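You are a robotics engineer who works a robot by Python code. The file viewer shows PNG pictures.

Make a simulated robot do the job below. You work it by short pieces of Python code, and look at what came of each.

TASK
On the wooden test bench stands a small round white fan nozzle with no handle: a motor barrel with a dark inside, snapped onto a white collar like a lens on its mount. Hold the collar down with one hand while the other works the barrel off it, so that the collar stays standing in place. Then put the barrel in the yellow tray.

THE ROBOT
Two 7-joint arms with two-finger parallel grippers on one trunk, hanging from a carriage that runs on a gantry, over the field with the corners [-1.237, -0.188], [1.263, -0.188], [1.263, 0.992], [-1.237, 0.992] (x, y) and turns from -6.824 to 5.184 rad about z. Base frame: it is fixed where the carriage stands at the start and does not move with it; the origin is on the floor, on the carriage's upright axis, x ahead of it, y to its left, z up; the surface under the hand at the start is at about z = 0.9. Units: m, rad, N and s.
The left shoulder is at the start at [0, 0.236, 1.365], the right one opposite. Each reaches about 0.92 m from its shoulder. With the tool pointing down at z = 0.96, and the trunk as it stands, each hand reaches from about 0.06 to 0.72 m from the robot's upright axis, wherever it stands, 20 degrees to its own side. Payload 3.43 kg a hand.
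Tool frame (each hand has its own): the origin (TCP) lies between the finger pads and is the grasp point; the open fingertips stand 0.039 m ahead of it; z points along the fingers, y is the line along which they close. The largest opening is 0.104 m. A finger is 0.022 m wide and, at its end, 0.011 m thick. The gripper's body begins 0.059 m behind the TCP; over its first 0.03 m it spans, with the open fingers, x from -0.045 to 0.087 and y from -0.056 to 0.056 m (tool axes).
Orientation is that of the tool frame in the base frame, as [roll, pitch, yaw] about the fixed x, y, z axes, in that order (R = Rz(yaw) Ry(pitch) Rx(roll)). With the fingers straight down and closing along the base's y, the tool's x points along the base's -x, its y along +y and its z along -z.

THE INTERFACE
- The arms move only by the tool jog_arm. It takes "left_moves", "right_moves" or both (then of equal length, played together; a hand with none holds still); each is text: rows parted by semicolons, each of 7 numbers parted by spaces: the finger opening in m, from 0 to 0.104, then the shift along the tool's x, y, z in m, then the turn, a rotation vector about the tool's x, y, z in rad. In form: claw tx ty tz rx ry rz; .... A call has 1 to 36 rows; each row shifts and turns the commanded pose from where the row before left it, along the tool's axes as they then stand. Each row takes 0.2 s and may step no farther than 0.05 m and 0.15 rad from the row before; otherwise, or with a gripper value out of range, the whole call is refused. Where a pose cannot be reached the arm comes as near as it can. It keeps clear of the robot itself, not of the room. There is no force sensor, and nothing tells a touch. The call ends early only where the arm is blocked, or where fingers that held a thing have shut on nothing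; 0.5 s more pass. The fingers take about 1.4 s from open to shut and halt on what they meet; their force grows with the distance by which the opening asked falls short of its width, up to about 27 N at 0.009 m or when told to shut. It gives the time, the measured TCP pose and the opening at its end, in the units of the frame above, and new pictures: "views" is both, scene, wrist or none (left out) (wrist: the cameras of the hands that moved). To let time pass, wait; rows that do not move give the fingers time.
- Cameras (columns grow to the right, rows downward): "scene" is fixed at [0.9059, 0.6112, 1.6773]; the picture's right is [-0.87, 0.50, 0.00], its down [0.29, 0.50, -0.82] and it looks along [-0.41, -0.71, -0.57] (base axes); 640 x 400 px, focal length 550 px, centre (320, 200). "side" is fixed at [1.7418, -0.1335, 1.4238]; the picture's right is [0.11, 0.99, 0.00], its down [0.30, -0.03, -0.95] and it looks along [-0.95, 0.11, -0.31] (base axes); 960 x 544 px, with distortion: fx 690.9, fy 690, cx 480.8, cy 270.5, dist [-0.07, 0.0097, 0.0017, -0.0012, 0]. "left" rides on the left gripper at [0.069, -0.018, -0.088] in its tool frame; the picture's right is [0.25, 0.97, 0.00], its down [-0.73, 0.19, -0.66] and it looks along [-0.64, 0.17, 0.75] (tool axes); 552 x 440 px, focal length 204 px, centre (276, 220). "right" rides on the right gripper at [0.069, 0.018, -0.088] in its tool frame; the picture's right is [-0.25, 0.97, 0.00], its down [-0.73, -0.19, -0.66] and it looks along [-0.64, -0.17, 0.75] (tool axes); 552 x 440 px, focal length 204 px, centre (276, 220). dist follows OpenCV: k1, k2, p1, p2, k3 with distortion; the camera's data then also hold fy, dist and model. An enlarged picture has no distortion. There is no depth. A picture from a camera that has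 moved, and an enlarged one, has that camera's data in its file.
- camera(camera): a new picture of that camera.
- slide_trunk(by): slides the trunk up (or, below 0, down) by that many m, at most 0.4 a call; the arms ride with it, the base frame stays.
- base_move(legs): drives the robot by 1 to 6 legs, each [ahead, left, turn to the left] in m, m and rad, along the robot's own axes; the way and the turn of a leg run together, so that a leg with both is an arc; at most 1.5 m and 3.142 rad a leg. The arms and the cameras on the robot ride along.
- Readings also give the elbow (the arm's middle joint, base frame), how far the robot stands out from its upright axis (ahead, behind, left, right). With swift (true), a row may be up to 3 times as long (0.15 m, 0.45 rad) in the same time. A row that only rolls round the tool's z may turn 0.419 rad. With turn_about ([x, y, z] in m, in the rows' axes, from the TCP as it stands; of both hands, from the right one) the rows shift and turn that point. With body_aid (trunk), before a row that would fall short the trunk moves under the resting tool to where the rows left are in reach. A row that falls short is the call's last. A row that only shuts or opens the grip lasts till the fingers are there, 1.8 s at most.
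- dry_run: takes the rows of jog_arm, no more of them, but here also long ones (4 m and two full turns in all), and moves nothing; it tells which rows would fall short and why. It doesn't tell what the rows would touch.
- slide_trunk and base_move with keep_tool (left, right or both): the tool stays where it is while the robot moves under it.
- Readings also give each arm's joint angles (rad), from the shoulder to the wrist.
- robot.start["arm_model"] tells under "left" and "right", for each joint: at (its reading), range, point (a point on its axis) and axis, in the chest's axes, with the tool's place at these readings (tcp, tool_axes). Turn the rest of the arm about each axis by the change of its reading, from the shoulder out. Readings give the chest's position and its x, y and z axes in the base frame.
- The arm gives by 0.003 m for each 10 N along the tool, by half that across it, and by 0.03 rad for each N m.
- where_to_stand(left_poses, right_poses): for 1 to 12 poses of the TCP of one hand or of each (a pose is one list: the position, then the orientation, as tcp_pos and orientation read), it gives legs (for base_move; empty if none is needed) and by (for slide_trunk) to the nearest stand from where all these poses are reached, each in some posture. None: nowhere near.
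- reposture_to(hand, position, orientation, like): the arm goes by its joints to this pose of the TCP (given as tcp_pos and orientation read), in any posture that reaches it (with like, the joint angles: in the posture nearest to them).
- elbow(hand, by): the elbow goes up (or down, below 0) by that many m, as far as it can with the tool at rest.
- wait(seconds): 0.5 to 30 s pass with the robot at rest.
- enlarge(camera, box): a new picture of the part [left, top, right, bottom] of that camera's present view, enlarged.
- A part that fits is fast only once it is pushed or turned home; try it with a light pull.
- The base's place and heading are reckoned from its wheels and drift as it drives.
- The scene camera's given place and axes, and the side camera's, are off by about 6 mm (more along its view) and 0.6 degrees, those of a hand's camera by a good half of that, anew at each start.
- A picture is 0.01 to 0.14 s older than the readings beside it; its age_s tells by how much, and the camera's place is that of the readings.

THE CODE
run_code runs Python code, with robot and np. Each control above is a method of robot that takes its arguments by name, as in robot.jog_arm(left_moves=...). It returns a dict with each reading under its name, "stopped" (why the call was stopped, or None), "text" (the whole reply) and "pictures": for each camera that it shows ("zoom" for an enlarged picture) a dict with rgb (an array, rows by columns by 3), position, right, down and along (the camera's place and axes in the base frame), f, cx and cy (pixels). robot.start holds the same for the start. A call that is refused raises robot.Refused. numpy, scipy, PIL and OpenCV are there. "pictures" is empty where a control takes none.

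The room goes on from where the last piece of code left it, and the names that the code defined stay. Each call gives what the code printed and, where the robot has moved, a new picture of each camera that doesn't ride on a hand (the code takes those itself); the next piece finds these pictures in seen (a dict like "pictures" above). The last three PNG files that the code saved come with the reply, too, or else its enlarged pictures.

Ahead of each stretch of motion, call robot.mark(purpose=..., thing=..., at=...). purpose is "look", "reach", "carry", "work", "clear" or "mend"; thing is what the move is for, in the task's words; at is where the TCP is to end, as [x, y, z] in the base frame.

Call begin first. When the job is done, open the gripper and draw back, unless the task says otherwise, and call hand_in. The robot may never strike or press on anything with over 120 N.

Request:
begin()

```text
The code runs in /workdir/runs/start0.
time_s: 0.0
left_tcp_pos: [0.5902, 0.4866, 1.1067]
left_orientation: [3.138, 0.0, 3.141]
left_width: 0.1042
left_joint angles: [0.401, 0.946, -0.031, 1.079, 2.037, 2.648, 1.635]
left_elbow: [0.2624, 0.3445, 1.2019]
right_tcp_pos: [0.4977, -0.4697, 1.2068]
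right_orientation: [-3.142, 0.001, -3.141]
right_width: 0.104
right_joint angles: [0.44, 0.295, 1.463, 0.302, 1.847, 2.861, 1.407]
right_elbow: [0.1802, -0.3225, 1.2769]
trunk travel left (down, up): [-0.378, 0.262]
robot x, y, heading: [-0.001, -0.0015, -0.003]
stands out: [0.641, 0.097, 0.553, 0.536]
chest position: [0.0002, 0.0, 1.3663]
chest axes: [[1.0, 0.0, 0.0], [0.0, 1.0, 0.0], [0.0, 0.0, 1.0]]
at 0 s; pictures: scene, side
```

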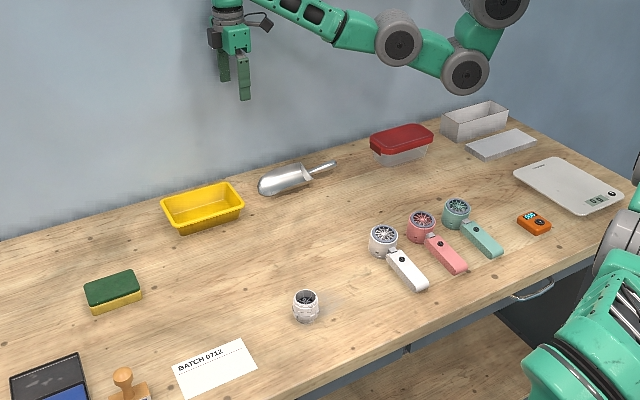

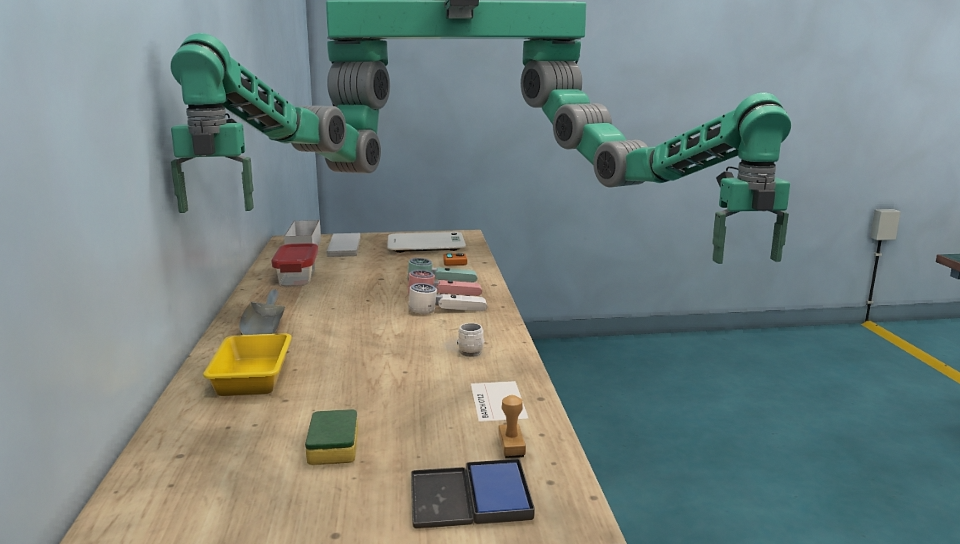

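```python
import cv2, json
from PIL import Image
print(robot.start.keys())
print(robot.start['arm_model'])
for k,p in robot.start['pictures'].items():
    print(k,{a:b for a,b in p.items() if a!='rgb'})
z1=robot.enlarge(camera='scene',box=[266,280,346,330])
z2=robot.enlarge(camera='side',box=[426,312,516,363])
for z in (z1,z2):
    p=z['pictures']['zoom']; print(p['rgb'].shape,{a:b for a,b in p.items() if a!='rgb'})
```

```text
dict_keys(['stopped', 'text', 'time_s', 'left_tcp_pos', 'left_orientation', 'left_width', 'left_joint angles', 'left_elbow', 'right_tcp_pos', 'right_orientation', 'right_width', 'right_joint angles', 'right_elbow', 'trunk travel left (down, up)', 'robot x, y, heading', 'stands out', 'chest position', 'chest axes', 'pictures', 'arm_model'])
{'left': {'at': [0.40195, 0.94597, -0.03072, 1.07809, 2.03732, 2.64801, 1.6352], 'range': [[-1.8675, 1.8675], [-1.15192, 2.16421], [-0.45379, 1.65806], [0.03491, 2.56563], [-2.86234, 2.86234], [-2.86234, 2.86234], [-3.00197, 3.00197]], 'point': [[0.0, 0.2359, 0.1028], [0.0, 0.2359, 0.0], [0.1207, 0.2872, -0.0946], [0.2597, 0.3463, -0.1634], [0.375, 0.3953, -0.1482], [0.59, 0.4867, -0.0431], [0.59, 0.4867, -0.1131]], 'axis': [[0.0, 0.0, 1.0], [0.3911, -0.9203, 0.0], [0.3911, -0.9203, 0.0], [0.3911, -0.9203, 0.0], [-0.8394, -0.3567, -0.4102], [-0.8641, 0.056, 0.5002], [0.0, 0.0, 1.0]], 'slides': [False, False, False, False, False, False, False], 'tcp': [0.59, 0.4866, -0.2576], 'tool_axes': [[-1.0, 0.0002, 0.0], [0.0002, 1.0, 0.0], [0.0, 0.0, -1.0]]}, 'right': {'at': [0.44, 0.29548, 1.46346, 0.30159, 1.84708, 2.86007, 1.40708], 'range': [[-1.8675, 1.8675], [-1.15192, 2.16421], [-0.45379, 1.65806], [0.03491, 2.56563], [-2.86234, 2.86234], [-2.86234, 2.86234], [-3.00197, 3.00197]], 'point': [[0.0, -0.2359, 0.1028],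 [0.0, -0.2359, 0.0], [0.0426, -0.256, -0.1547], [0.18, -0.3206, -0.0876], [0.2922, -0.3734, -0.064], [0.4966, -0.4697, 0.0565], [0.4967, -0.4697, -0.0135]], 'axis': [[0.0, 0.0, -1.0], [-0.4259, -0.9048, 0.0], [-0.4259, -0.9048, 0.0], [-0.4259, -0.9048, 0.0], [0.7984, -0.3758, 0.4704], [0.8545, -0.1412, -0.4998], [0.0004, 0.0, -1.0]], 'slides': [False, False, False, False, False, False, False], 'tcp': [0.4967, -0.4697, -0.158], 'tool_axes': [[-1.0, 0.0001, -0.0004], [0.0, 1.0, 0.0], [0.0004, 0.0, -1.0]]}}
scene {'position': array([0.9059, 0.6112, 1.6773]), 'right': array([-0.8669,  0.4985,  0.    ]), 'down': array([ 0.286 ,  0.4974, -0.819 ]), 'along': array([-0.4083, -0.71  , -0.5738]), 'f': 549.5, 'cx': 320.0, 'cy': 200.0, 'age_s': 0.124}
right {'position': array([ 0.4285, -0.4516,  1.2934]), 'right': array([ 0.254 ,  0.9672, -0.001 ]), 'down': array([ 0.7285, -0.1906,  0.6579]), 'along': array([ 0.6362, -0.1679, -0.7531]), 'f': 204.3, 'cx': 276.0, 'cy': 220.0, 'age_s': 0.131}
left {'position': array([0.5215, 0.4684, 1.1964]), 'right': array([-2.530e-01,  9.675e-01,  1.000e-04]), 'down': array([0.7291, 0.1906, 0.6573]), 'along': array([ 0.6359,  0.1663, -0.7536]), 'f': 204.3, 'cx': 276.0, 'cy': 220.0, 'age_s': 0.106}
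side {'position': array([ 1.7418, -0.1335,  1.4238]), 'right': array([0.1108, 0.9938, 0.    ]), 'down': array([ 0.3032, -0.0338, -0.9523]), 'along': array([-0.9465,  0.1055, -0.3051]), 'f': 690.9, 'cx': 480.8, 'cy': 270.5, 'fy': 690.0, 'dist': array([-0.07  ,  0.0097,  0.0017, -0.0012,  0.    ]), 'model': 'radial', 'age_s': 0.127}
(400, 640, 3) {'position': array([0.9059, 0.6112, 1.6773]), 'right': array([-0.8669,  0.4985,  0.    ]), 'down': array([ 0.286 ,  0.4974, -0.819 ]), 'along': array([-0.4083, -0.71  , -0.5738]), 'f': 4396.0, 'cx': 432.0, 'cy': -640.0, 'age_s': 0.124}
(544, 960, 3) {'position': array([ 1.7418, -0.1335,  1.4238]), 'right': array([0.1108, 0.9938, 0.    ]), 'down': array([ 0.3032, -0.0338, -0.9523]), 'along': array([-0.9465,  0.1055, -0.3051]), 'f': 7352.6, 'cx': 584.0, 'cy': -442.7, 'age_s': 0.127}
at 0 s; pictures: 002_zoom.png, 003_zoom.png
```

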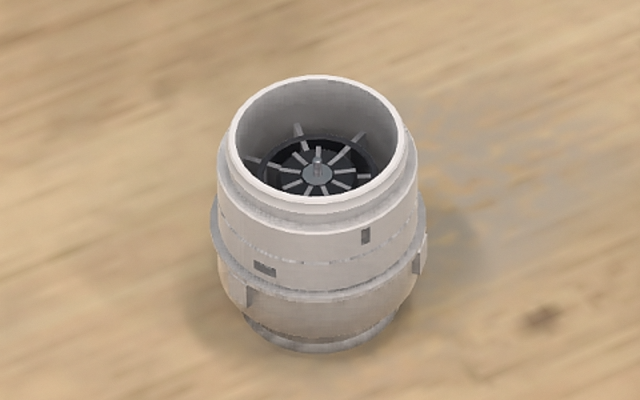

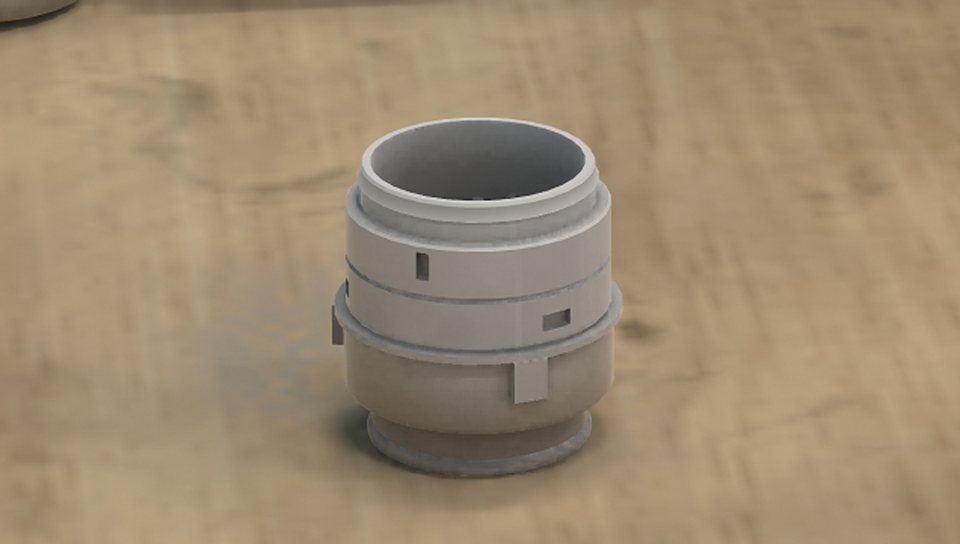

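```python
from scipy.spatial.transform import Rotation as Rot
def ray(p,u,v):
    if 'dist' in p and p.get('dist') is not None:
        K=np.array([[p['f'],0,p['cx']],[0,p.get('fy',p['f']),p['cy']],[0,0,1]])
        x,y=cv2.undistortPoints(np.array([[[u,v]]],float),K,np.array(p['dist']))[0,0]
    else:
        x=(u-p['cx'])/p['f'];y=(v-p['cy'])/p['f']
    d=p['along']+x*p['right']+y*p['down']
    return np.array(p['position']),d/np.linalg.norm(d)
def proj(p,X):
    X=np.atleast_2d(X)-p['position']
    c=np.stack([X@p['right'],X@p['down'],X@p['along']],1)
    if 'dist' in p and p.get('dist') is not None:
        K=np.array([[p['f'],0,p['cx']],[0,p.get('fy',p['f']),p['cy']],[0,0,1]])
        return cv2.projectPoints(c,np.zeros(3),np.zeros(3),K,np.array(p['dist']))[0][:,0]
    return np.stack([p['cx']+p['f']*c[:,0]/c[:,2],p['cy']+p['f']*c[:,1]/c[:,2]],1)
def tri(*rs):
    A=np.zeros((3,3));b=np.zeros(3)
    for o,d in rs:
        M=np.eye(3)-np.outer(d,d);A+=M;b+=M@o
    X=np.linalg.solve(A,b)
    return X,[np.linalg.norm(np.cross(X-o,d)) for o,d in rs]
def onz(p,u,v,z):
    o,d=ray(p,u,v);return o+d*(z-o[2])/d[2]
ZS=z1['pictures']['zoom'];ZD=z2['pictures']['zoom']
print(tri(ray(ZS,318,139),ray(ZD,478,162)))
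print(tri(ray(ZS,264,268),ray(ZD,557,319)))
print(tri(ray(ZS,241,291),ray(ZD,531,381)))
for n,c,b in [('a','side',[450,316,494,360]),('b','scene',[285,285,327,327]),('c','side',[190,320,310,400])]:
    z=robot.enlarge(camera=c,box=b)['pictures']['zoom']
    globals()['Z'+n]=z
    Image.fromarray(z['rgb']).save(n+'.png');print(z['rgb'].shape,z['f'],z['cx'],z['cy'])
```

```text
(array([ 0.56946025, -0.02647854,  0.94377203]), [np.float64(0.008074356496513948), np.float64(0.008074356496513937)])
(array([ 0.59021038, -0.01515893,  0.9227624 ]), [np.float64(0.008056942238873044), np.float64(0.008056942238872803)])
(array([ 0.59392983, -0.01994253,  0.91298212]), [np.float64(0.007894542440114838), np.float64(0.007894542440115)])
(544, 960, 3) 8530.7 588.6 -563.0
(400, 640, 3) 5233.3 453.3 -809.5
(544, 960, 3) 4612.6 2034.9 -331.7
at 0 s; pictures: a.png, b.png, c.png
```

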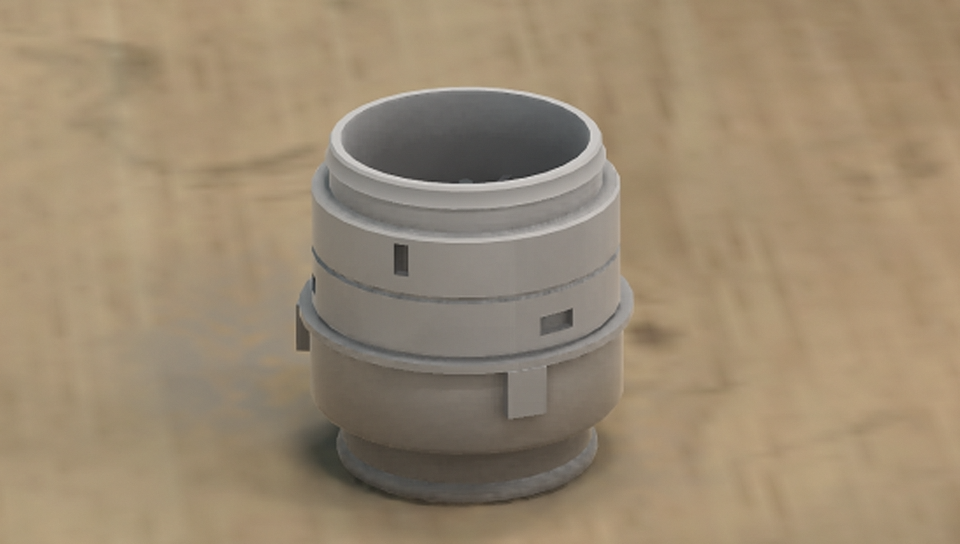

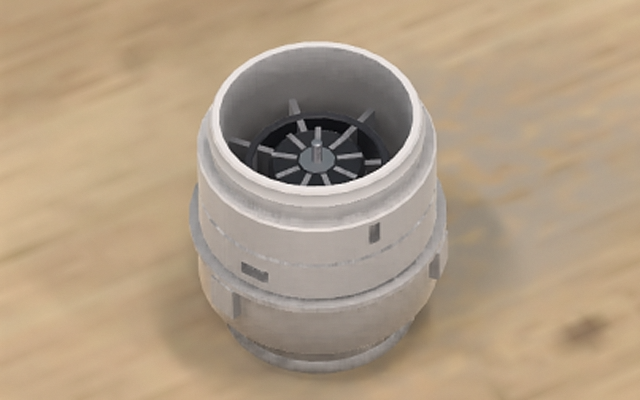

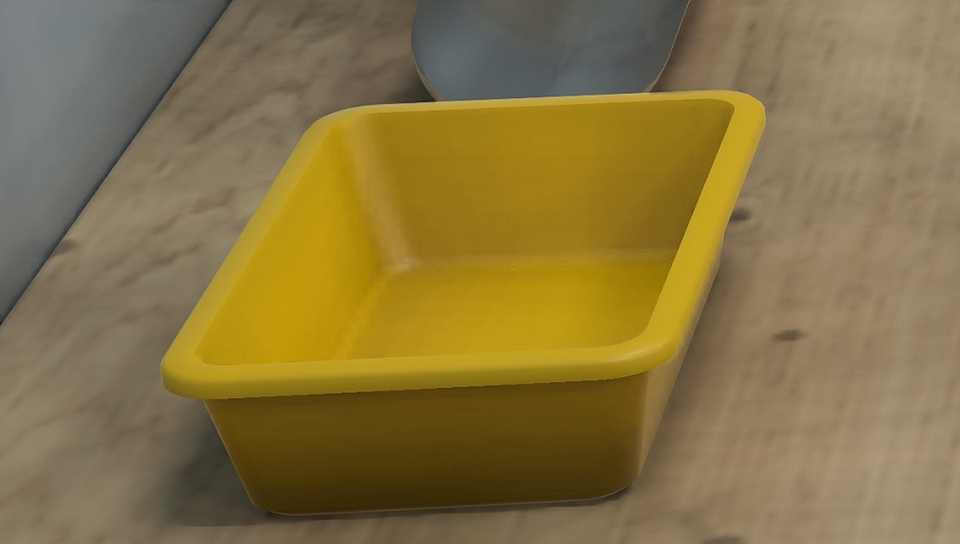

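```python
P0=robot.start['pictures']
im=np.hstack([P0['left']['rgb'],P0['right']['rgb']])
Image.fromarray(im).resize((1656,660),Image.LANCZOS).save('a.png')
Zr=robot.enlarge(camera='side',box=[130,110,310,220])['pictures']['zoom']
Zl=robot.enlarge(camera='side',box=[660,160,840,270])['pictures']['zoom']
Image.fromarray(Zr['rgb']).save('b.png');Image.fromarray(Zl['rgb']).save('c.png')
```

```text
at 0 s; pictures: a.png, b.png, c.png
```

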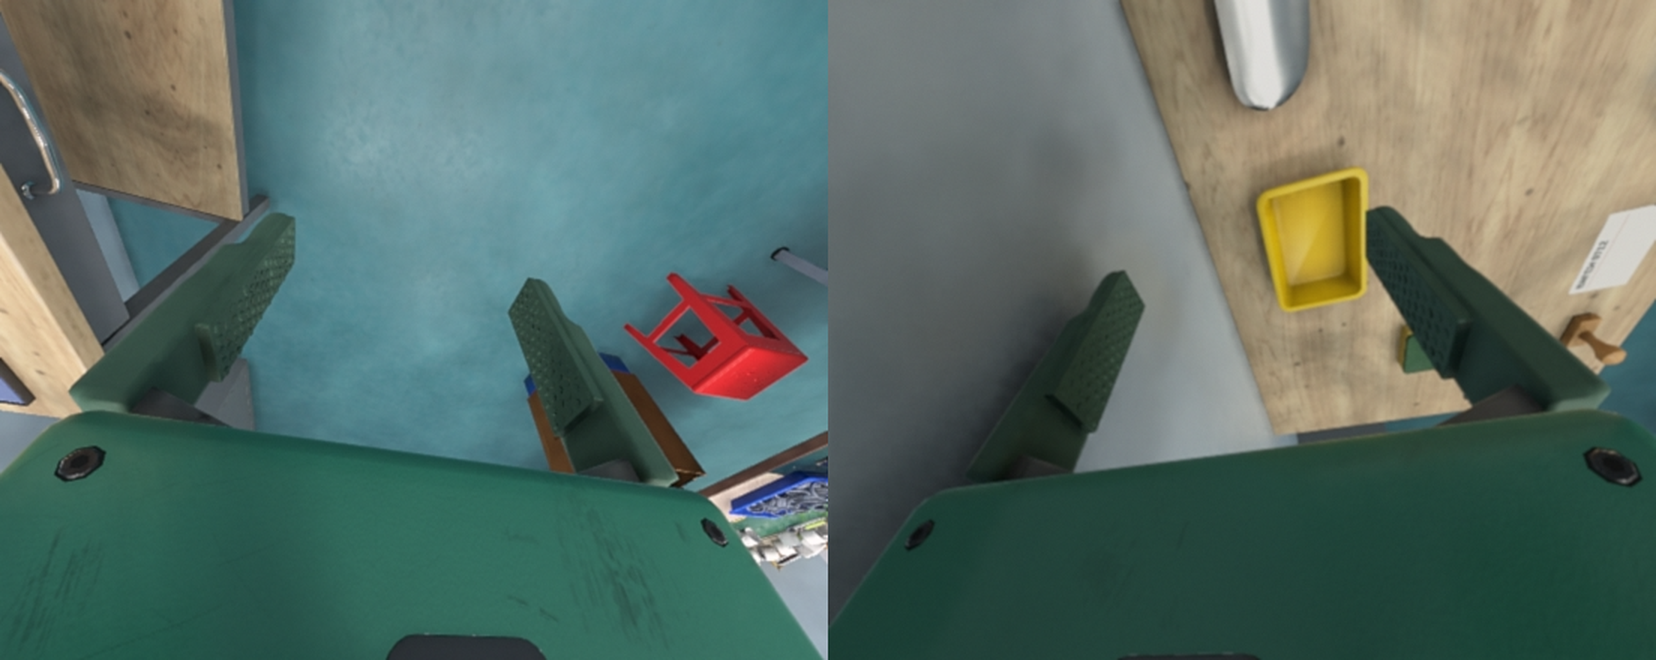

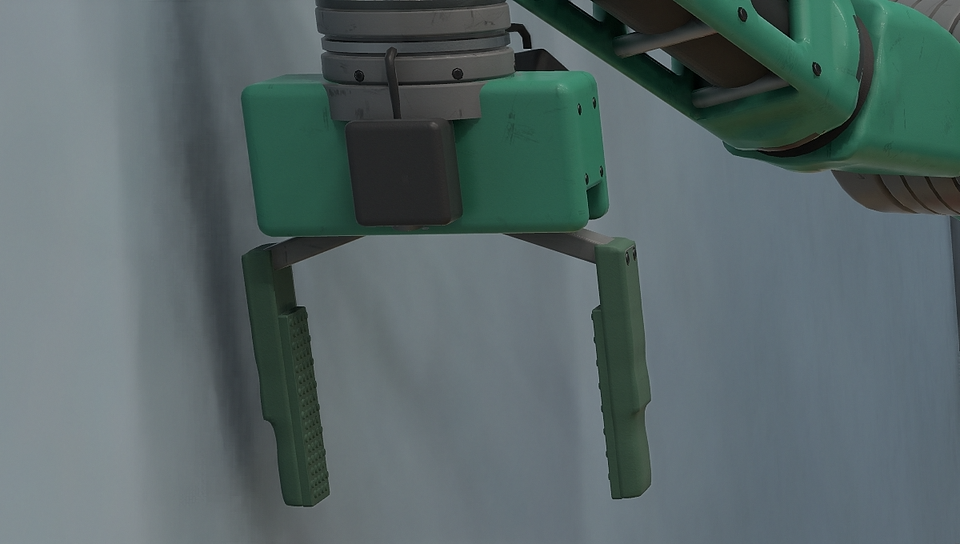

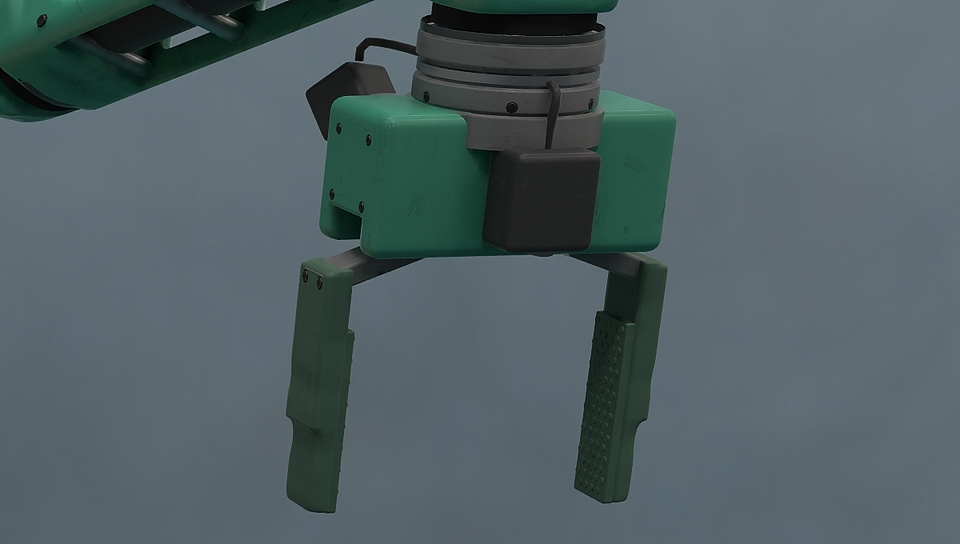

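```python
def Rm(o): return Rot.from_euler('xyz',o).as_matrix()
def pose(r,h): return np.array(r[h+'_tcp_pos']),Rm(r[h+'_orientation'])
def fingerpts(r,h,tip=0.039):
    p,R=pose(r,h);w=r[h+'_width']/2
    out=[]
    for s in (-1,1):
        out.append(np.array([p+R@np.array([x,s*y,tip]) for x,y in [(-.011,w),(.011,w),(.011,w+.011),(-.011,w+.011)]]))
    return out
def draw(p,polys,name=None,col=(255,0,0),img=None,closed=True):
    im=p['rgb'].copy() if img is None else img
    for P in polys:
        uv=proj(p,P)
        cv2.polylines(im,[np.round(uv*16).astype(np.int32)],closed,col,1,cv2.LINE_AA,4)
    if name: Image.fromarray(im).save(name)
    return im
S=robot.start
Zr=robot.enlarge(camera='side',box=[160,165,270,227])['pictures']['zoom']
Zl=robot.enlarge(camera='side',box=[695,215,805,277])['pictures']['zoom']
Zs=robot.enlarge(camera='scene',box=[180,40,290,109])['pictures']['zoom']
draw(Zr,fingerpts(S,'right'),'a.png');draw(Zl,fingerpts(S,'left'),'b.png');draw(Zs,fingerpts(S,'right'),'c.png')
for Z,h in ((Zr,'right'),(Zl,'left'),(Zs,'right')):
    print([proj(Z,f).round(1).tolist() for f in fingerpts(S,h)])
```

```text
[[[220.3, 345.7], [251.7, 323.6], [197.2, 324.9], [164.9, 346.9]], [[738.9, 333.6], [761.2, 312.0], [814.6, 310.8], [793.2, 332.4]]]
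[[[224.2, 363.7], [179.7, 335.2], [131.4, 336.9], [175.2, 365.5]], [[684.3, 346.9], [632.6, 318.9], [680.0, 317.2], [732.4, 345.2]]]
[[[254.9, 270.1], [306.8, 259.0], [296.2, 249.5], [244.5, 260.4]], [[359.7, 368.1], [413.9, 355.5], [426.1, 366.5], [371.5, 379.2]]]
at 0 s; pictures: a.png, b.png, c.png
```

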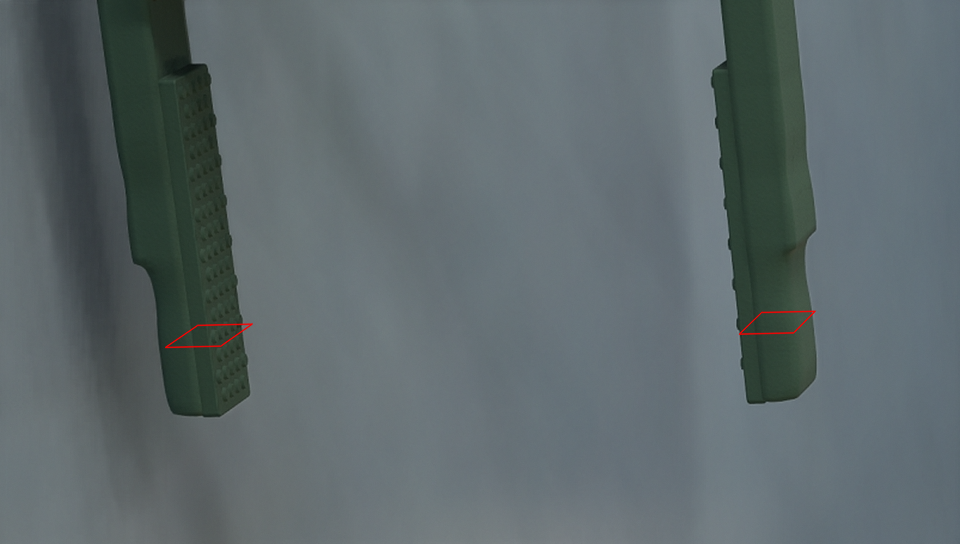

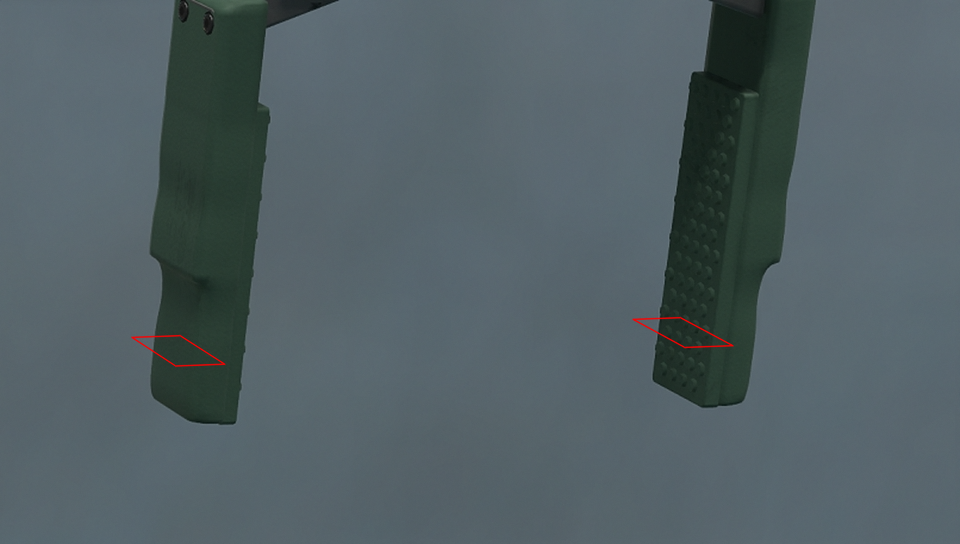

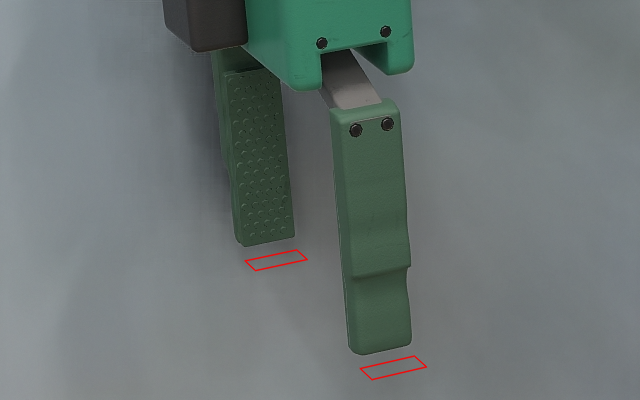

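```python
L1=robot.enlarge(camera='side',box=[455,375,545,426])['pictures']['zoom']
L2=robot.enlarge(camera='scene',box=[160,332,268,400])['pictures']['zoom']
L3=robot.enlarge(camera='right',box=[430,110,552,207])['pictures']['zoom']
for n,z in zip('abc',(L1,L2,L3)): Image.fromarray(z['rgb']).save(n+'.png')
```

```text
at 0 s; pictures: a.png, b.png, c.png
```

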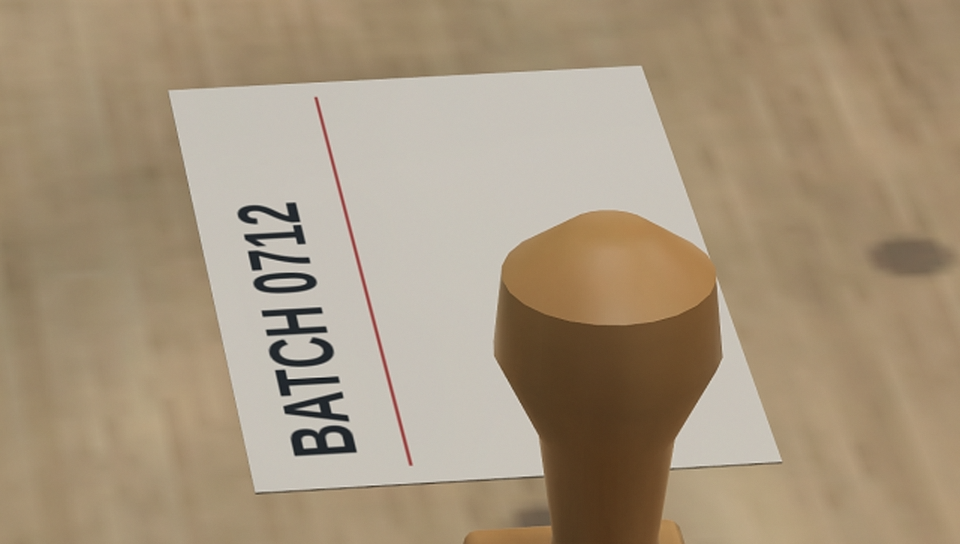

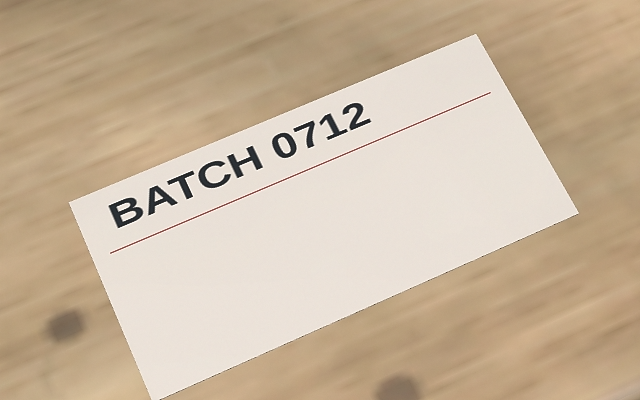

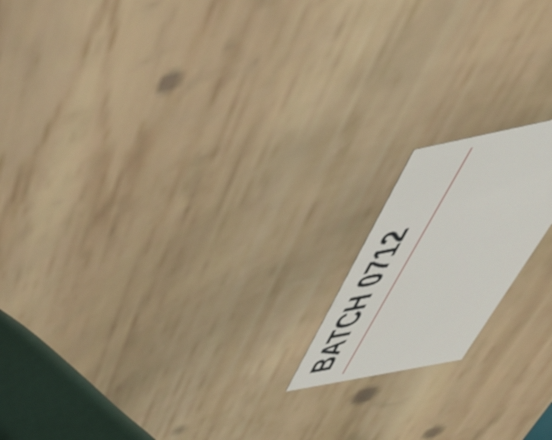

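```python
from scipy.optimize import least_squares
CN=['scene','side','left','right']
corr={c:np.zeros(6) for c in CN}
def fix(p,c,cr=None):
    cr=corr[c] if cr is None else cr
    A=np.stack([p['right'],p['down'],p['along']],1)
    U,_,Vt=np.linalg.svd(A);A=U@Vt
    B=A@Rot.from_rotvec(cr[3:]).as_matrix()
    q=dict(p);q['position']=np.array(p['position'])+A@cr[:3];q['right'],q['down'],q['along']=B.T
    return q
def tp(r,h,v):
    p,R=pose(r,h);return p+R@np.array(v)
W=0.052+0.0009
known=[('side',Zr,tp(S,'right',[-.011,-W,.039]),(219,417)),('side',Zr,tp(S,'right',[.011,-W,.039]),(250,395)),('side',Zr,tp(S,'right',[-.011,W,.039]),(747,404)),
('side',Zl,tp(S,'left',[-.011,-W,.039]),(236,423)),('side',Zl,tp(S,'left',[-.011,W,.039]),(703,407)),('side',Zl,tp(S,'left',[.011,W,.039]),(652,380)),
('scene',Zs,tp(S,'right',[-.011,-W,.039]),(244,247)),('scene',Zs,tp(S,'right',[.011,-W,.039]),(295,237)),('scene',Zs,tp(S,'right',[-.011,W,.039]),(348,347))]
lm={'l1':[('side',L1,(168,90)),('scene',L2,(476,33.5)),('right',L3,(414.5,150))],
'l2':[('side',L1,(641,66)),('scene',L2,(579,212.5))],
'l3':[('side',L1,(255,492)),('scene',L2,(68.5,202.5)),('right',L3,(287,390.5))],
'l4':[('side',L1,(782,461)),('right',L3,(462,359))],
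'lr1':[('side',L1,(316,97)),('scene',L2,(490.5,93)),('right',L3,(472,148))],
'lr2':[('side',L1,(411,465)),('scene',L2,(110,253)),('right',L3,(343,374))],
'ntop':[('side',Za,(466,138)),('scene',Zb,(317,117))],
'nwin':[('side',Za,(557,322)),('scene',Zb,(254,271))],
}
def BA(verbose=True):
    names=list(lm)
    X0=[tri(*[ray(fix(p,c),*uv) for c,p,uv in lm[n]])[0] for n in names]
    def res(x):
        cs={c:x[6*i:6*i+6] for i,c in enumerate(CN)};zt=x[24];Xs=x[25:].reshape(-1,3)
        r=[]
        for c in CN:
            k=1 if c in('scene','side') else .55
            r+=list(cs[c]/(k*np.array([.004,.004,.008,.007,.007,.007])))
        def e(c,p,X,uv,s):
            q=fix(p,c,cs[c]);d=(X-q['position'])@q['along']
            sig=np.hypot(s*q['f']/d,1.0)
            return list((proj(q,X)[0]-np.array(uv))/sig)
        for c,p,X,uv in known: r+=e(c,p,X,uv,.001 if c in('scene','side') else .0004)
        for n,X in zip(names,Xs):
            for c,p,uv in lm[n]: r+=e(c,p,X,uv,.0002 if c in('scene','side') else .0007)
            if n[0] in 'lk': r.append((X[2]-zt)/.0004)
        r.append((zt-.9)/.005)
        return np.array(r)
    x0=np.concatenate([corr[c] for c in CN]+[[.9]]+X0)
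    s=least_squares(res,x0,x_scale=0.001)
    for i,c in enumerate(CN): corr[c]=s.x[6*i:6*i+6]
    out=dict(zip(names,s.x[25:].reshape(-1,3)))
    cov=np.linalg.inv(s.jac.T@s.jac);sd=np.sqrt(np.diag(cov))
    if verbose:
        print('cost',s.cost,'n',len(s.fun),'table',s.x[24],sd[24])
        for c in CN: print(c,corr[c].round(4))
        for i,n in enumerate(names): print(n,out[n].round(4),sd[25+3*i:28+3*i].round(4))
    return out,s.x[24]
LM,ZT=BA()
```

```text
cost 3.464083124120242 n 89 table 0.9006658636814873 0.0008804993918286729
scene [ 0.0016  0.0012  0.0057 -0.0036  0.0026 -0.0067]
side [-0.0006 -0.0017  0.0035  0.01   -0.001   0.0022]
left [ 0.  0. -0. -0.  0.  0.]
right [-0.0003  0.0006  0.0021 -0.0016 -0.0004  0.0004]
l1 [ 0.6918 -0.0357  0.9007] [0.0013 0.0008 0.0008]
l2 [0.692  0.0401 0.9006] [0.0014 0.0009 0.0009]
l3 [ 0.8189 -0.0357  0.9007] [0.0012 0.001  0.0009]
l4 [0.819  0.0402 0.9007] [0.0014 0.0011 0.0009]
lr1 [ 0.6969 -0.0127  0.9006] [0.0013 0.0008 0.0009]
lr2 [ 0.8141 -0.0127  0.9007] [0.0013 0.001  0.0009]
ntop [ 0.5652 -0.0226  0.9511] [0.0013 0.0006 0.0007]
nwin [ 0.5852 -0.0114  0.9297] [0.0013 0.0007 0.0007]
at 0 s; pictures: none, as the robot has not moved
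```

```python
A=fix(Za,'side');B=fix(Zb,'scene')
C=np.array([0.5652,-0.0226])
def prof(p,u,v):
    # silhouette point: radius and height at the plane through the axis
    o,d=ray(p,u,v);n=np.array([*(C-o[:2]),0]);n/=np.linalg.norm(n)
    t=((np.array([*C,0])-o)@n)/(d@n);X=o+t*d
    return round(np.linalg.norm(X[:2]-C),4),round(X[2],4)
for uv in [(330,138),(602,138),(326,158),(607,158),(312,183),(620,183),(313,245),(620,245),(298,305),(634,303),(311,385),(623,385),(337,447),(599,447),(295,305),(296,350)]:
    print(uv,prof(A,*uv))
def oncyl(p,u,v,r):
    o,d=ray(p,u,v);a=d[:2]@d[:2];b=2*d[:2]@(o[:2]-C);c=(o[:2]-C)@(o[:2]-C)-r*r
    t=(-b-np.sqrt(b*b-4*a*c))/2/a;X=o+t*d
    return round(np.degrees(np.arctan2(*(X[:2]-C)[::-1])),1),round(X[2],4)
for u,v,r in [(466,190,.02),(466,208,.021),(466,241,.023),(466,299,.023),(466,358,.023),(466,365,.025),(466,374,.025),(466,440,.0232),(466,453,.021),(466,503,.0195),(508,372,.025),(547,368,.025),(508,419,.025),(546,414,.025)]:
    print(u,v,r,oncyl(A,u,v,r))
print(oncyl(B,443,255,.0255),oncyl(B,226,295,.0255))
def circ(c,r,z): 
    t=np.linspace(0,2*np.pi,60);return np.stack([c[0]+r*np.cos(t),c[1]+r*np.sin(t),z+0*t],1)
cs=[circ(C,r,z) for r,z in [(.0203,.951),(.023,.944),(.025,.925),(.0196,.901)]]
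draw(A,cs,'a.png');draw(B,cs,'b.png')
T2=robot.enlarge(camera='scene',box=[150,172,258,240])['pictures']['zoom'];Image.fromarray(T2['rgb']).save('c.png')
```

```text
(330, 138) (np.float64(0.0202), np.float64(0.9514))
(602, 138) (np.float64(0.0201), np.float64(0.951))
(326, 158) (np.float64(0.0208), np.float64(0.9482))
(607, 158) (np.float64(0.0209), np.float64(0.9478))
(312, 183) (np.float64(0.023), np.float64(0.9442))
(620, 183) (np.float64(0.0228), np.float64(0.9438))
(313, 245) (np.float64(0.0229), np.float64(0.9343))
(620, 245) (np.float64(0.0228), np.float64(0.9339))
(298, 305) (np.float64(0.0253), np.float64(0.9247))
(634, 303) (np.float64(0.0249), np.float64(0.9245))
(311, 385) (np.float64(0.0235), np.float64(0.9117))
(623, 385) (np.float64(0.0232), np.float64(0.9113))
(337, 447) (np.float64(0.0197), np.float64(0.9016))
(599, 447) (np.float64(0.0196), np.float64(0.9012))
(295, 305) (np.float64(0.0257), np.float64(0.9247))
(296, 350) (np.float64(0.0257), np.float64(0.9174))
466 190 0.02 (np.float64(-5.7), np.float64(0.9511))
466 208 0.021 (np.float64(-5.7), np.float64(0.9486))
466 241 0.023 (np.float64(-5.8), np.float64(0.9443))
466 299 0.023 (np.float64(-5.9), np.float64(0.9351))
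466 358 0.023 (np.float64(-6.1), np.float64(0.9258))
466 365 0.025 (np.float64(-6.0), np.float64(0.9255))
466 374 0.025 (np.float64(-6.1), np.float64(0.9241))
466 440 0.0232 (np.float64(-6.3), np.float64(0.9128))
466 453 0.021 (np.float64(-6.4), np.float64(0.9098))
466 503 0.0195 (np.float64(-6.7), np.float64(0.9011))
508 372 0.025 (np.float64(8.2), np.float64(0.9241))
547 368 0.025 (np.float64(22.3), np.float64(0.9237))
508 419 0.025 (np.float64(8.1), np.float64(0.9166))
546 414 0.025 (np.float64(21.8), np.float64(0.9164))
(np.float64(132.4), np.float64(0.9218)) (np.float64(17.6), np.float64(0.9222))
at 0 s; pictures: a.png, b.png, c.png
```

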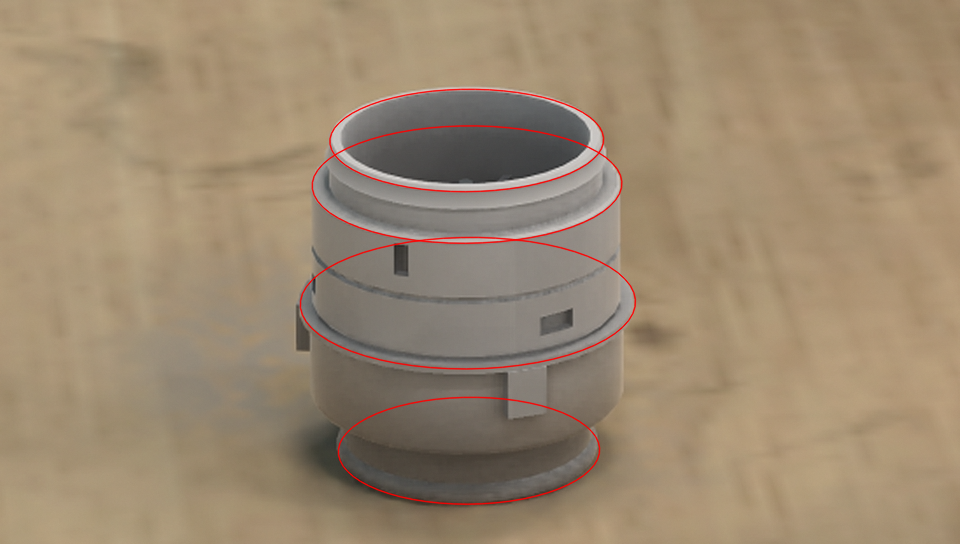

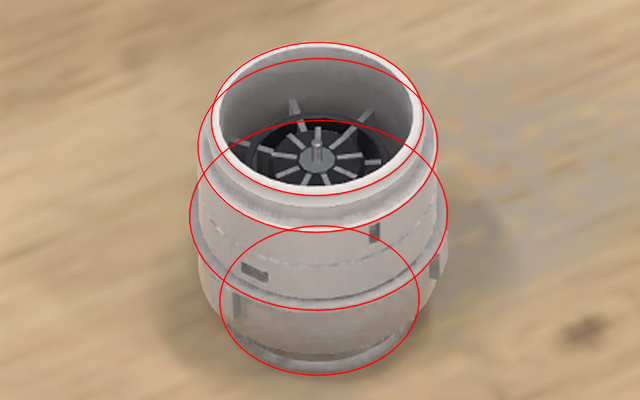

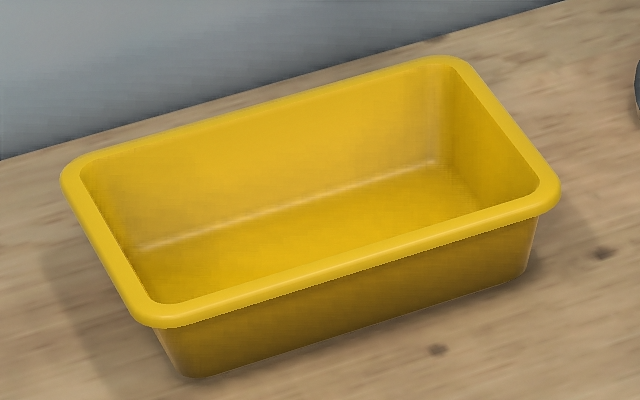

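```python
SC=fix(P0['scene'],'scene');SD=fix(P0['side'],'side')
def rect(p,x0,x1,y0,y1,z=.9003,s=1000):
    xs=np.arange(x0,x1,1/s);ys=np.arange(y1,y0,-1/s)
    G=np.stack([*np.meshgrid(xs,ys),np.full((len(ys),len(xs)),z)],-1).reshape(-1,3)
    uv=proj(p,G).reshape(len(ys),len(xs),2).astype(np.float32)
    im=cv2.remap(p['rgb'],uv[...,0],uv[...,1],cv2.INTER_CUBIC)
    for x in np.arange(np.ceil(x0*10)/10,x1,.1):
        cv2.line(im,(int(round((x-x0)*s)),0),(int(round((x-x0)*s)),len(ys)),(0,0,255),1);cv2.putText(im,'%.1f'%x,(int((x-x0)*s)+2,12),0,.4,(255,0,0))
    for y in np.arange(np.ceil(y0*10)/10,y1,.1):
        cv2.line(im,(0,int(round((y1-y)*s))),(len(xs),int(round((y1-y)*s))),(0,0,255),1);cv2.putText(im,'%.1f'%y,(2,int((y1-y)*s)-2),0,.4,(255,0,0))
    return im
Image.fromarray(rect(SC,-.1,1.0,-.6,.2)).save('a.png')
for uv in [(527,332),(560,407),(600,498)]: print('edge',onz(SD,*uv,.9003))
TC=fix(Zc,'side');TS=fix(T2,'scene')
for a,b in [((170,370),(68,168)),((665,356),(145,318)),((755,96),(557,200)),((335,110),(452,57))]:
    print(tri(ray(TC,*a),ray(TS,*b)))
print(onz(TC,262,515,.9003),onz(TC,632,492,.9003),onz(TS,188,379,.9003),onz(TS,522,279,.9003))
AM=S['arm_model']
def fk(h,q,chest=np.array([0,0,1.365])):
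    m=AM[h];R=np.eye(3);t=np.zeros(3);pts=[]
    for i in range(7):
        a=np.array(m['axis'][i]);a=a/np.linalg.norm(a);p=np.array(m['point'][i])
        pts.append(R@p+t+chest)
        Ri=Rot.from_rotvec(a*(q[i]-m['at'][i])).as_matrix()
        t=R@(p-Ri@p)+t;R=R@Ri
    return R@np.array(m['tcp'])+t+chest,R@np.array(m['tool_axes']).T,np.array(pts)
def ik(h,p,R,q0,chest):
    lo,hi=np.array(AM[h]['range']).T
    def f(q):
        a,b,_=fk(h,q,chest);return np.r_[(a-p)*100,Rot.from_matrix(b@R.T).as_rotvec()*20,(q-q0)*.05]
    s=least_squares(f,np.clip(q0,lo+1e-4,hi-1e-4),bounds=(lo,hi));return s.x,np.linalg.norm(s.fun[:6])
```

```text
edge [0.47772973 0.09791292 0.9003    ]
edge [0.78927163 0.09561725 0.9003    ]
edge [1.02670797 0.09394633 0.9003    ]
(array([ 0.70275266, -0.46267092,  0.94388463]), [np.float64(0.00099467348305011), np.float64(0.0009946734830501263)])
(array([ 0.70764493, -0.34897807,  0.94580038]), [np.float64(0.0015451204319512453), np.float64(0.0015451204319512485)])
(array([ 0.54486106, -0.35106333,  0.94327841]), [np.float64(0.001124965212454281), np.float64(0.0011249652124543086)])
(array([ 0.54330952, -0.46204056,  0.94438653]), [np.float64(0.0005932049934196191), np.float64(0.0005932049934196805)])
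[ 0.69182973 -0.44977825  0.9003    ] [ 0.68989822 -0.36291791  0.9003    ] [ 0.6921094  -0.36712419  0.9003    ] [ 0.55777245 -0.36334732  0.9003    ]
at 0 s; pictures: a.png
```

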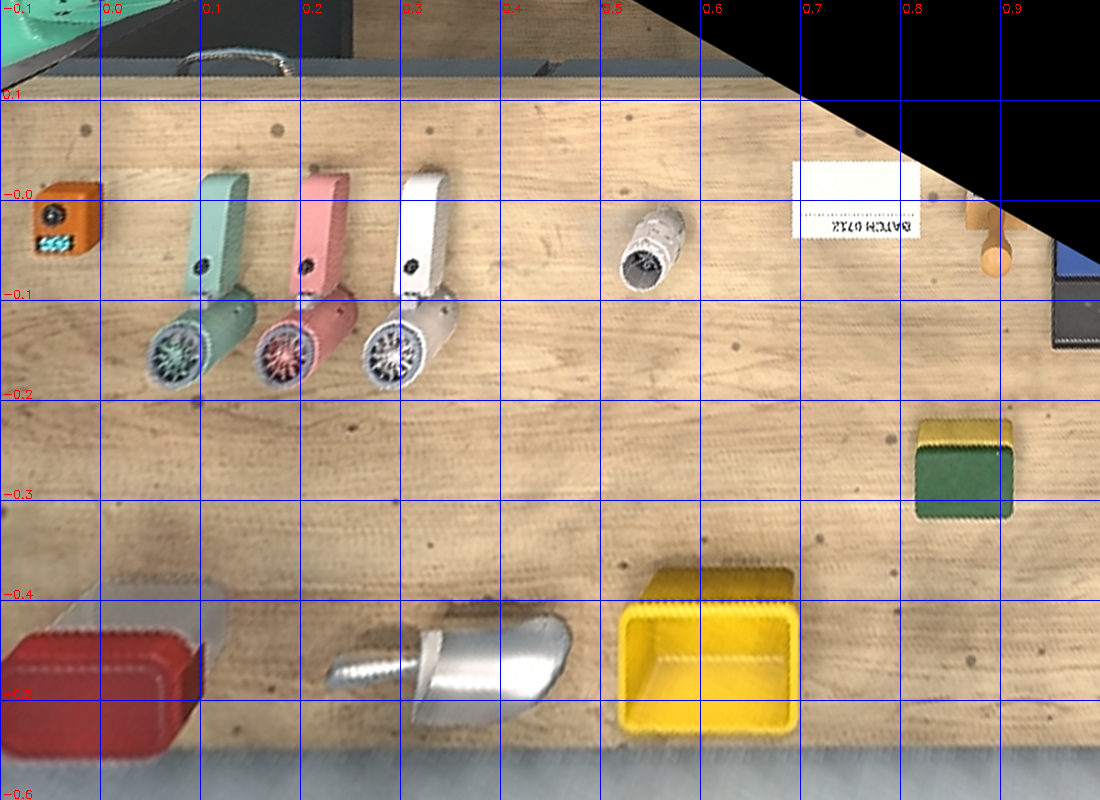

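```python
def Rside(az,th):
    az,th=np.radians([az,th]);b=np.array([np.cos(az),np.sin(az),0]);up=np.array([0,0,1.])
    z=-b*np.cos(th)-up*np.sin(th);x=-b*np.sin(th)+up*np.cos(th)
    return np.stack([x,np.cross(z,x),z],1)
def Rdown(az):
    az=np.radians(az);y=np.array([np.cos(az),np.sin(az),0]);z=np.array([0,0,-1.])
    return np.stack([np.cross(y,z),y,z],1)
def ease(n,a=.25):
    t=(np.arange(n)+.5)/n;v=np.minimum(1,np.minimum(t,1-t)/a);return np.cumsum(v)/v.sum()
def bez(P,s):
    P=[np.array(p,float) for p in P]
    while len(P)>1: P=[a*(1-s)+b*s for a,b in zip(P,P[1:])]
    return P[0]
def path(a,b,n,via=()):
    rv=Rot.from_matrix(a[1].T@b[1]).as_rotvec()
    return [(bez([a[0],*via,b[0]],s),a[1]@Rot.from_rotvec(rv*s).as_matrix(),a[2]+(b[2]-a[2])*s) for s in ease(n)]
def rows(a,L):
    out=[];p,R=a[0],a[1]
    for q,Q,w in L:
        out.append(' '.join('%.5f'%v for v in [min(max(w,0),.104),*(R.T@(q-p)),*Rot.from_matrix(R.T@Q).as_rotvec()]));p,R=q,Q
    return '; '.join(out)
def st(r,h): return (*pose(r,h),r[h+'_width'])
def show(r):
    print('stopped',r['stopped'],'t',r['time_s'],'chest',r['chest position'])
    for h in('left','right'): print(h,r[h+'_tcp_pos'],r[h+'_orientation'],r[h+'_width'],r[h+'_joint angles'],r[h+'_elbow'])
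RL=Rside(105,22);RR=Rdown(95)
GL=np.array([*C,.9148])
preL=(GL-RL[:,2]*.11,RL,.072);preR=(np.array([*C,1.05]),RR,.062)
aL=st(S,'left');aR=st(S,'right')
pl=path(aL,preL,20,via=[preL[0]-RL[:,2]*.12]);pr=path(aR,preR,20,via=[preR[0]+[0,-.06,.10]])
print(robot.dry_run(left_moves=rows(aL,pl+[(GL-RL[:,2]*.031,RL,.072)]),right_moves=rows(aR,pr+[(np.array([*C,.968]),RR,.062)]))['text'])
for h,L in(('left',pl+[(GL-RL[:,2]*.031,RL,.072)]),('right',pr+[(np.array([*C,.968]),RR,.062)])):
    q=np.array(S[h+'_joint angles'])
    for i,(p,R,w) in enumerate(L):
        q,e=ik(h,p,R,q,np.array([0,0,1.365]))
        if i%2==0: print(h,i,q.round(2),round(e,3),fk(h,q)[2][[3,4,5]].round(2).tolist())
```

```text
left hand would fall short: row 12, 13, 14, 15, 16, 17, 18, 19, 20, 21 (row 12: joint 7 at its end (1 is at the shoulder); short by 0.026 m and 0.14 rad; another posture of the arm reaches the last pose; with body_aid the robot looks for a place from which the rows are in reach)
left 0 [ 0.4   0.94 -0.03  1.08  2.03  2.66  1.64] 0.0 [[0.26, 0.34, 1.2], [0.37, 0.39, 1.21], [0.59, 0.48, 1.32]]
left 2 [0.37 0.88 0.02 1.09 1.92 2.83 1.62] 0.0 [[0.26, 0.33, 1.19], [0.37, 0.38, 1.2], [0.59, 0.46, 1.31]]
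left 4 [0.32 0.6  0.53 0.77 2.01 2.86 1.86] 0.0 [[0.24, 0.32, 1.2], [0.36, 0.36, 1.2], [0.59, 0.43, 1.28]]
left 6 [0.27 0.45 0.7  0.67 2.19 2.86 2.18] 0.0 [[0.23, 0.3, 1.19], [0.35, 0.33, 1.18], [0.59, 0.4, 1.25]]
left 8 [0.23 0.4  0.57 0.85 2.42 2.84 2.54] 0.0 [[0.21, 0.29, 1.15], [0.33, 0.31, 1.15], [0.58, 0.37, 1.21]]
left 10 [ 0.2   0.62 -0.18  1.39  2.74  2.72  3.  ] 0.021 [[0.19, 0.27, 1.1], [0.32, 0.3, 1.1], [0.56, 0.35, 1.17]]
left 12 [ 0.17  0.67 -0.23  1.3   2.73  2.86  3.  ] 5.077 [[0.2, 0.27, 1.11], [0.32, 0.29, 1.09], [0.57, 0.33, 1.14]]
left 14 [ 0.16  0.73 -0.23  1.08  2.86  2.86  3.  ] 10.155 [[0.22, 0.27, 1.12], [0.33, 0.29, 1.08], [0.59, 0.33, 1.09]]
left 16 [ 0.14  0.81 -0.23  0.89  2.86  2.86  3.  ] 14.234 [[0.23, 0.27, 1.14], [0.35, 0.28, 1.09], [0.6, 0.32, 1.06]]
left 18 [ 0.13  0.85 -0.23  0.79  2.86  2.86  3.  ] 16.296 [[0.24, 0.27, 1.15], [0.36, 0.28, 1.09], [0.61, 0.31, 1.05]]
left 20 [ 0.03  0.87 -0.23  0.75  2.86  2.86  3.  ] 20.24 [[0.25, 0.24, 1.15], [0.36, 0.25, 1.1], [0.61, 0.25, 1.05]]
right 0 [0.43 0.29 1.46 0.31 1.85 2.86 1.41] 0.0 [[0.18, -0.32, 1.28], [0.29, -0.37, 1.3], [0.5, -0.46, 1.42]]
right 2 [0.36 0.22 1.51 0.33 1.85 2.86 1.48] 0.0 [[0.18, -0.3, 1.27], [0.29, -0.35, 1.29], [0.51, -0.42, 1.41]]
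right 4 [0.22 0.14 1.52 0.4  1.85 2.86 1.61] 0.0 [[0.18, -0.27, 1.26], [0.3, -0.3, 1.28], [0.52, -0.35, 1.4]]
right 6 [0.06 0.13 1.43 0.51 1.85 2.86 1.76] 0.0 [[0.18, -0.25, 1.24], [0.31, -0.25, 1.26], [0.53, -0.27, 1.38]]
right 8 [-0.07  0.18  1.27  0.61  1.88  2.83  1.92] 0.0 [[0.19, -0.22, 1.22], [0.32, -0.21, 1.25], [0.54, -0.2, 1.36]]
right 10 [-0.18  0.26  1.09  0.69  1.94  2.76  2.07] 0.0 [[0.2, -0.2, 1.21], [0.33, -0.18, 1.23], [0.55, -0.14, 1.34]]
right 12 [-0.26  0.34  0.92  0.74  2.03  2.66  2.23] 0.0 [[0.21, -0.18, 1.2], [0.33, -0.15, 1.21], [0.56, -0.09, 1.32]]
right 14 [-0.32  0.41  0.78  0.76  2.12  2.55  2.36] 0.0 [[0.22, -0.16, 1.19], [0.34, -0.13, 1.2], [0.56, -0.05, 1.3]]
right 16 [-0.35  0.45  0.69  0.77  2.19  2.46  2.45] 0.0 [[0.22, -0.16, 1.19], [0.34, -0.11, 1.19], [0.56, -0.03, 1.28]]
right 18 [-0.36  0.46  0.66  0.77  2.22  2.42  2.49] 0.0 [[0.22, -0.15, 1.18], [0.34, -0.11, 1.19], [0.57, -0.02, 1.27]]
right 20 [-0.36  0.46  0.5   0.77  2.39  2.15  2.67] 0.0 [[0.21, -0.16, 1.16], [0.33, -0.11, 1.14], [0.57, -0.02, 1.18]]
at 0 s; pictures: scene, side
```

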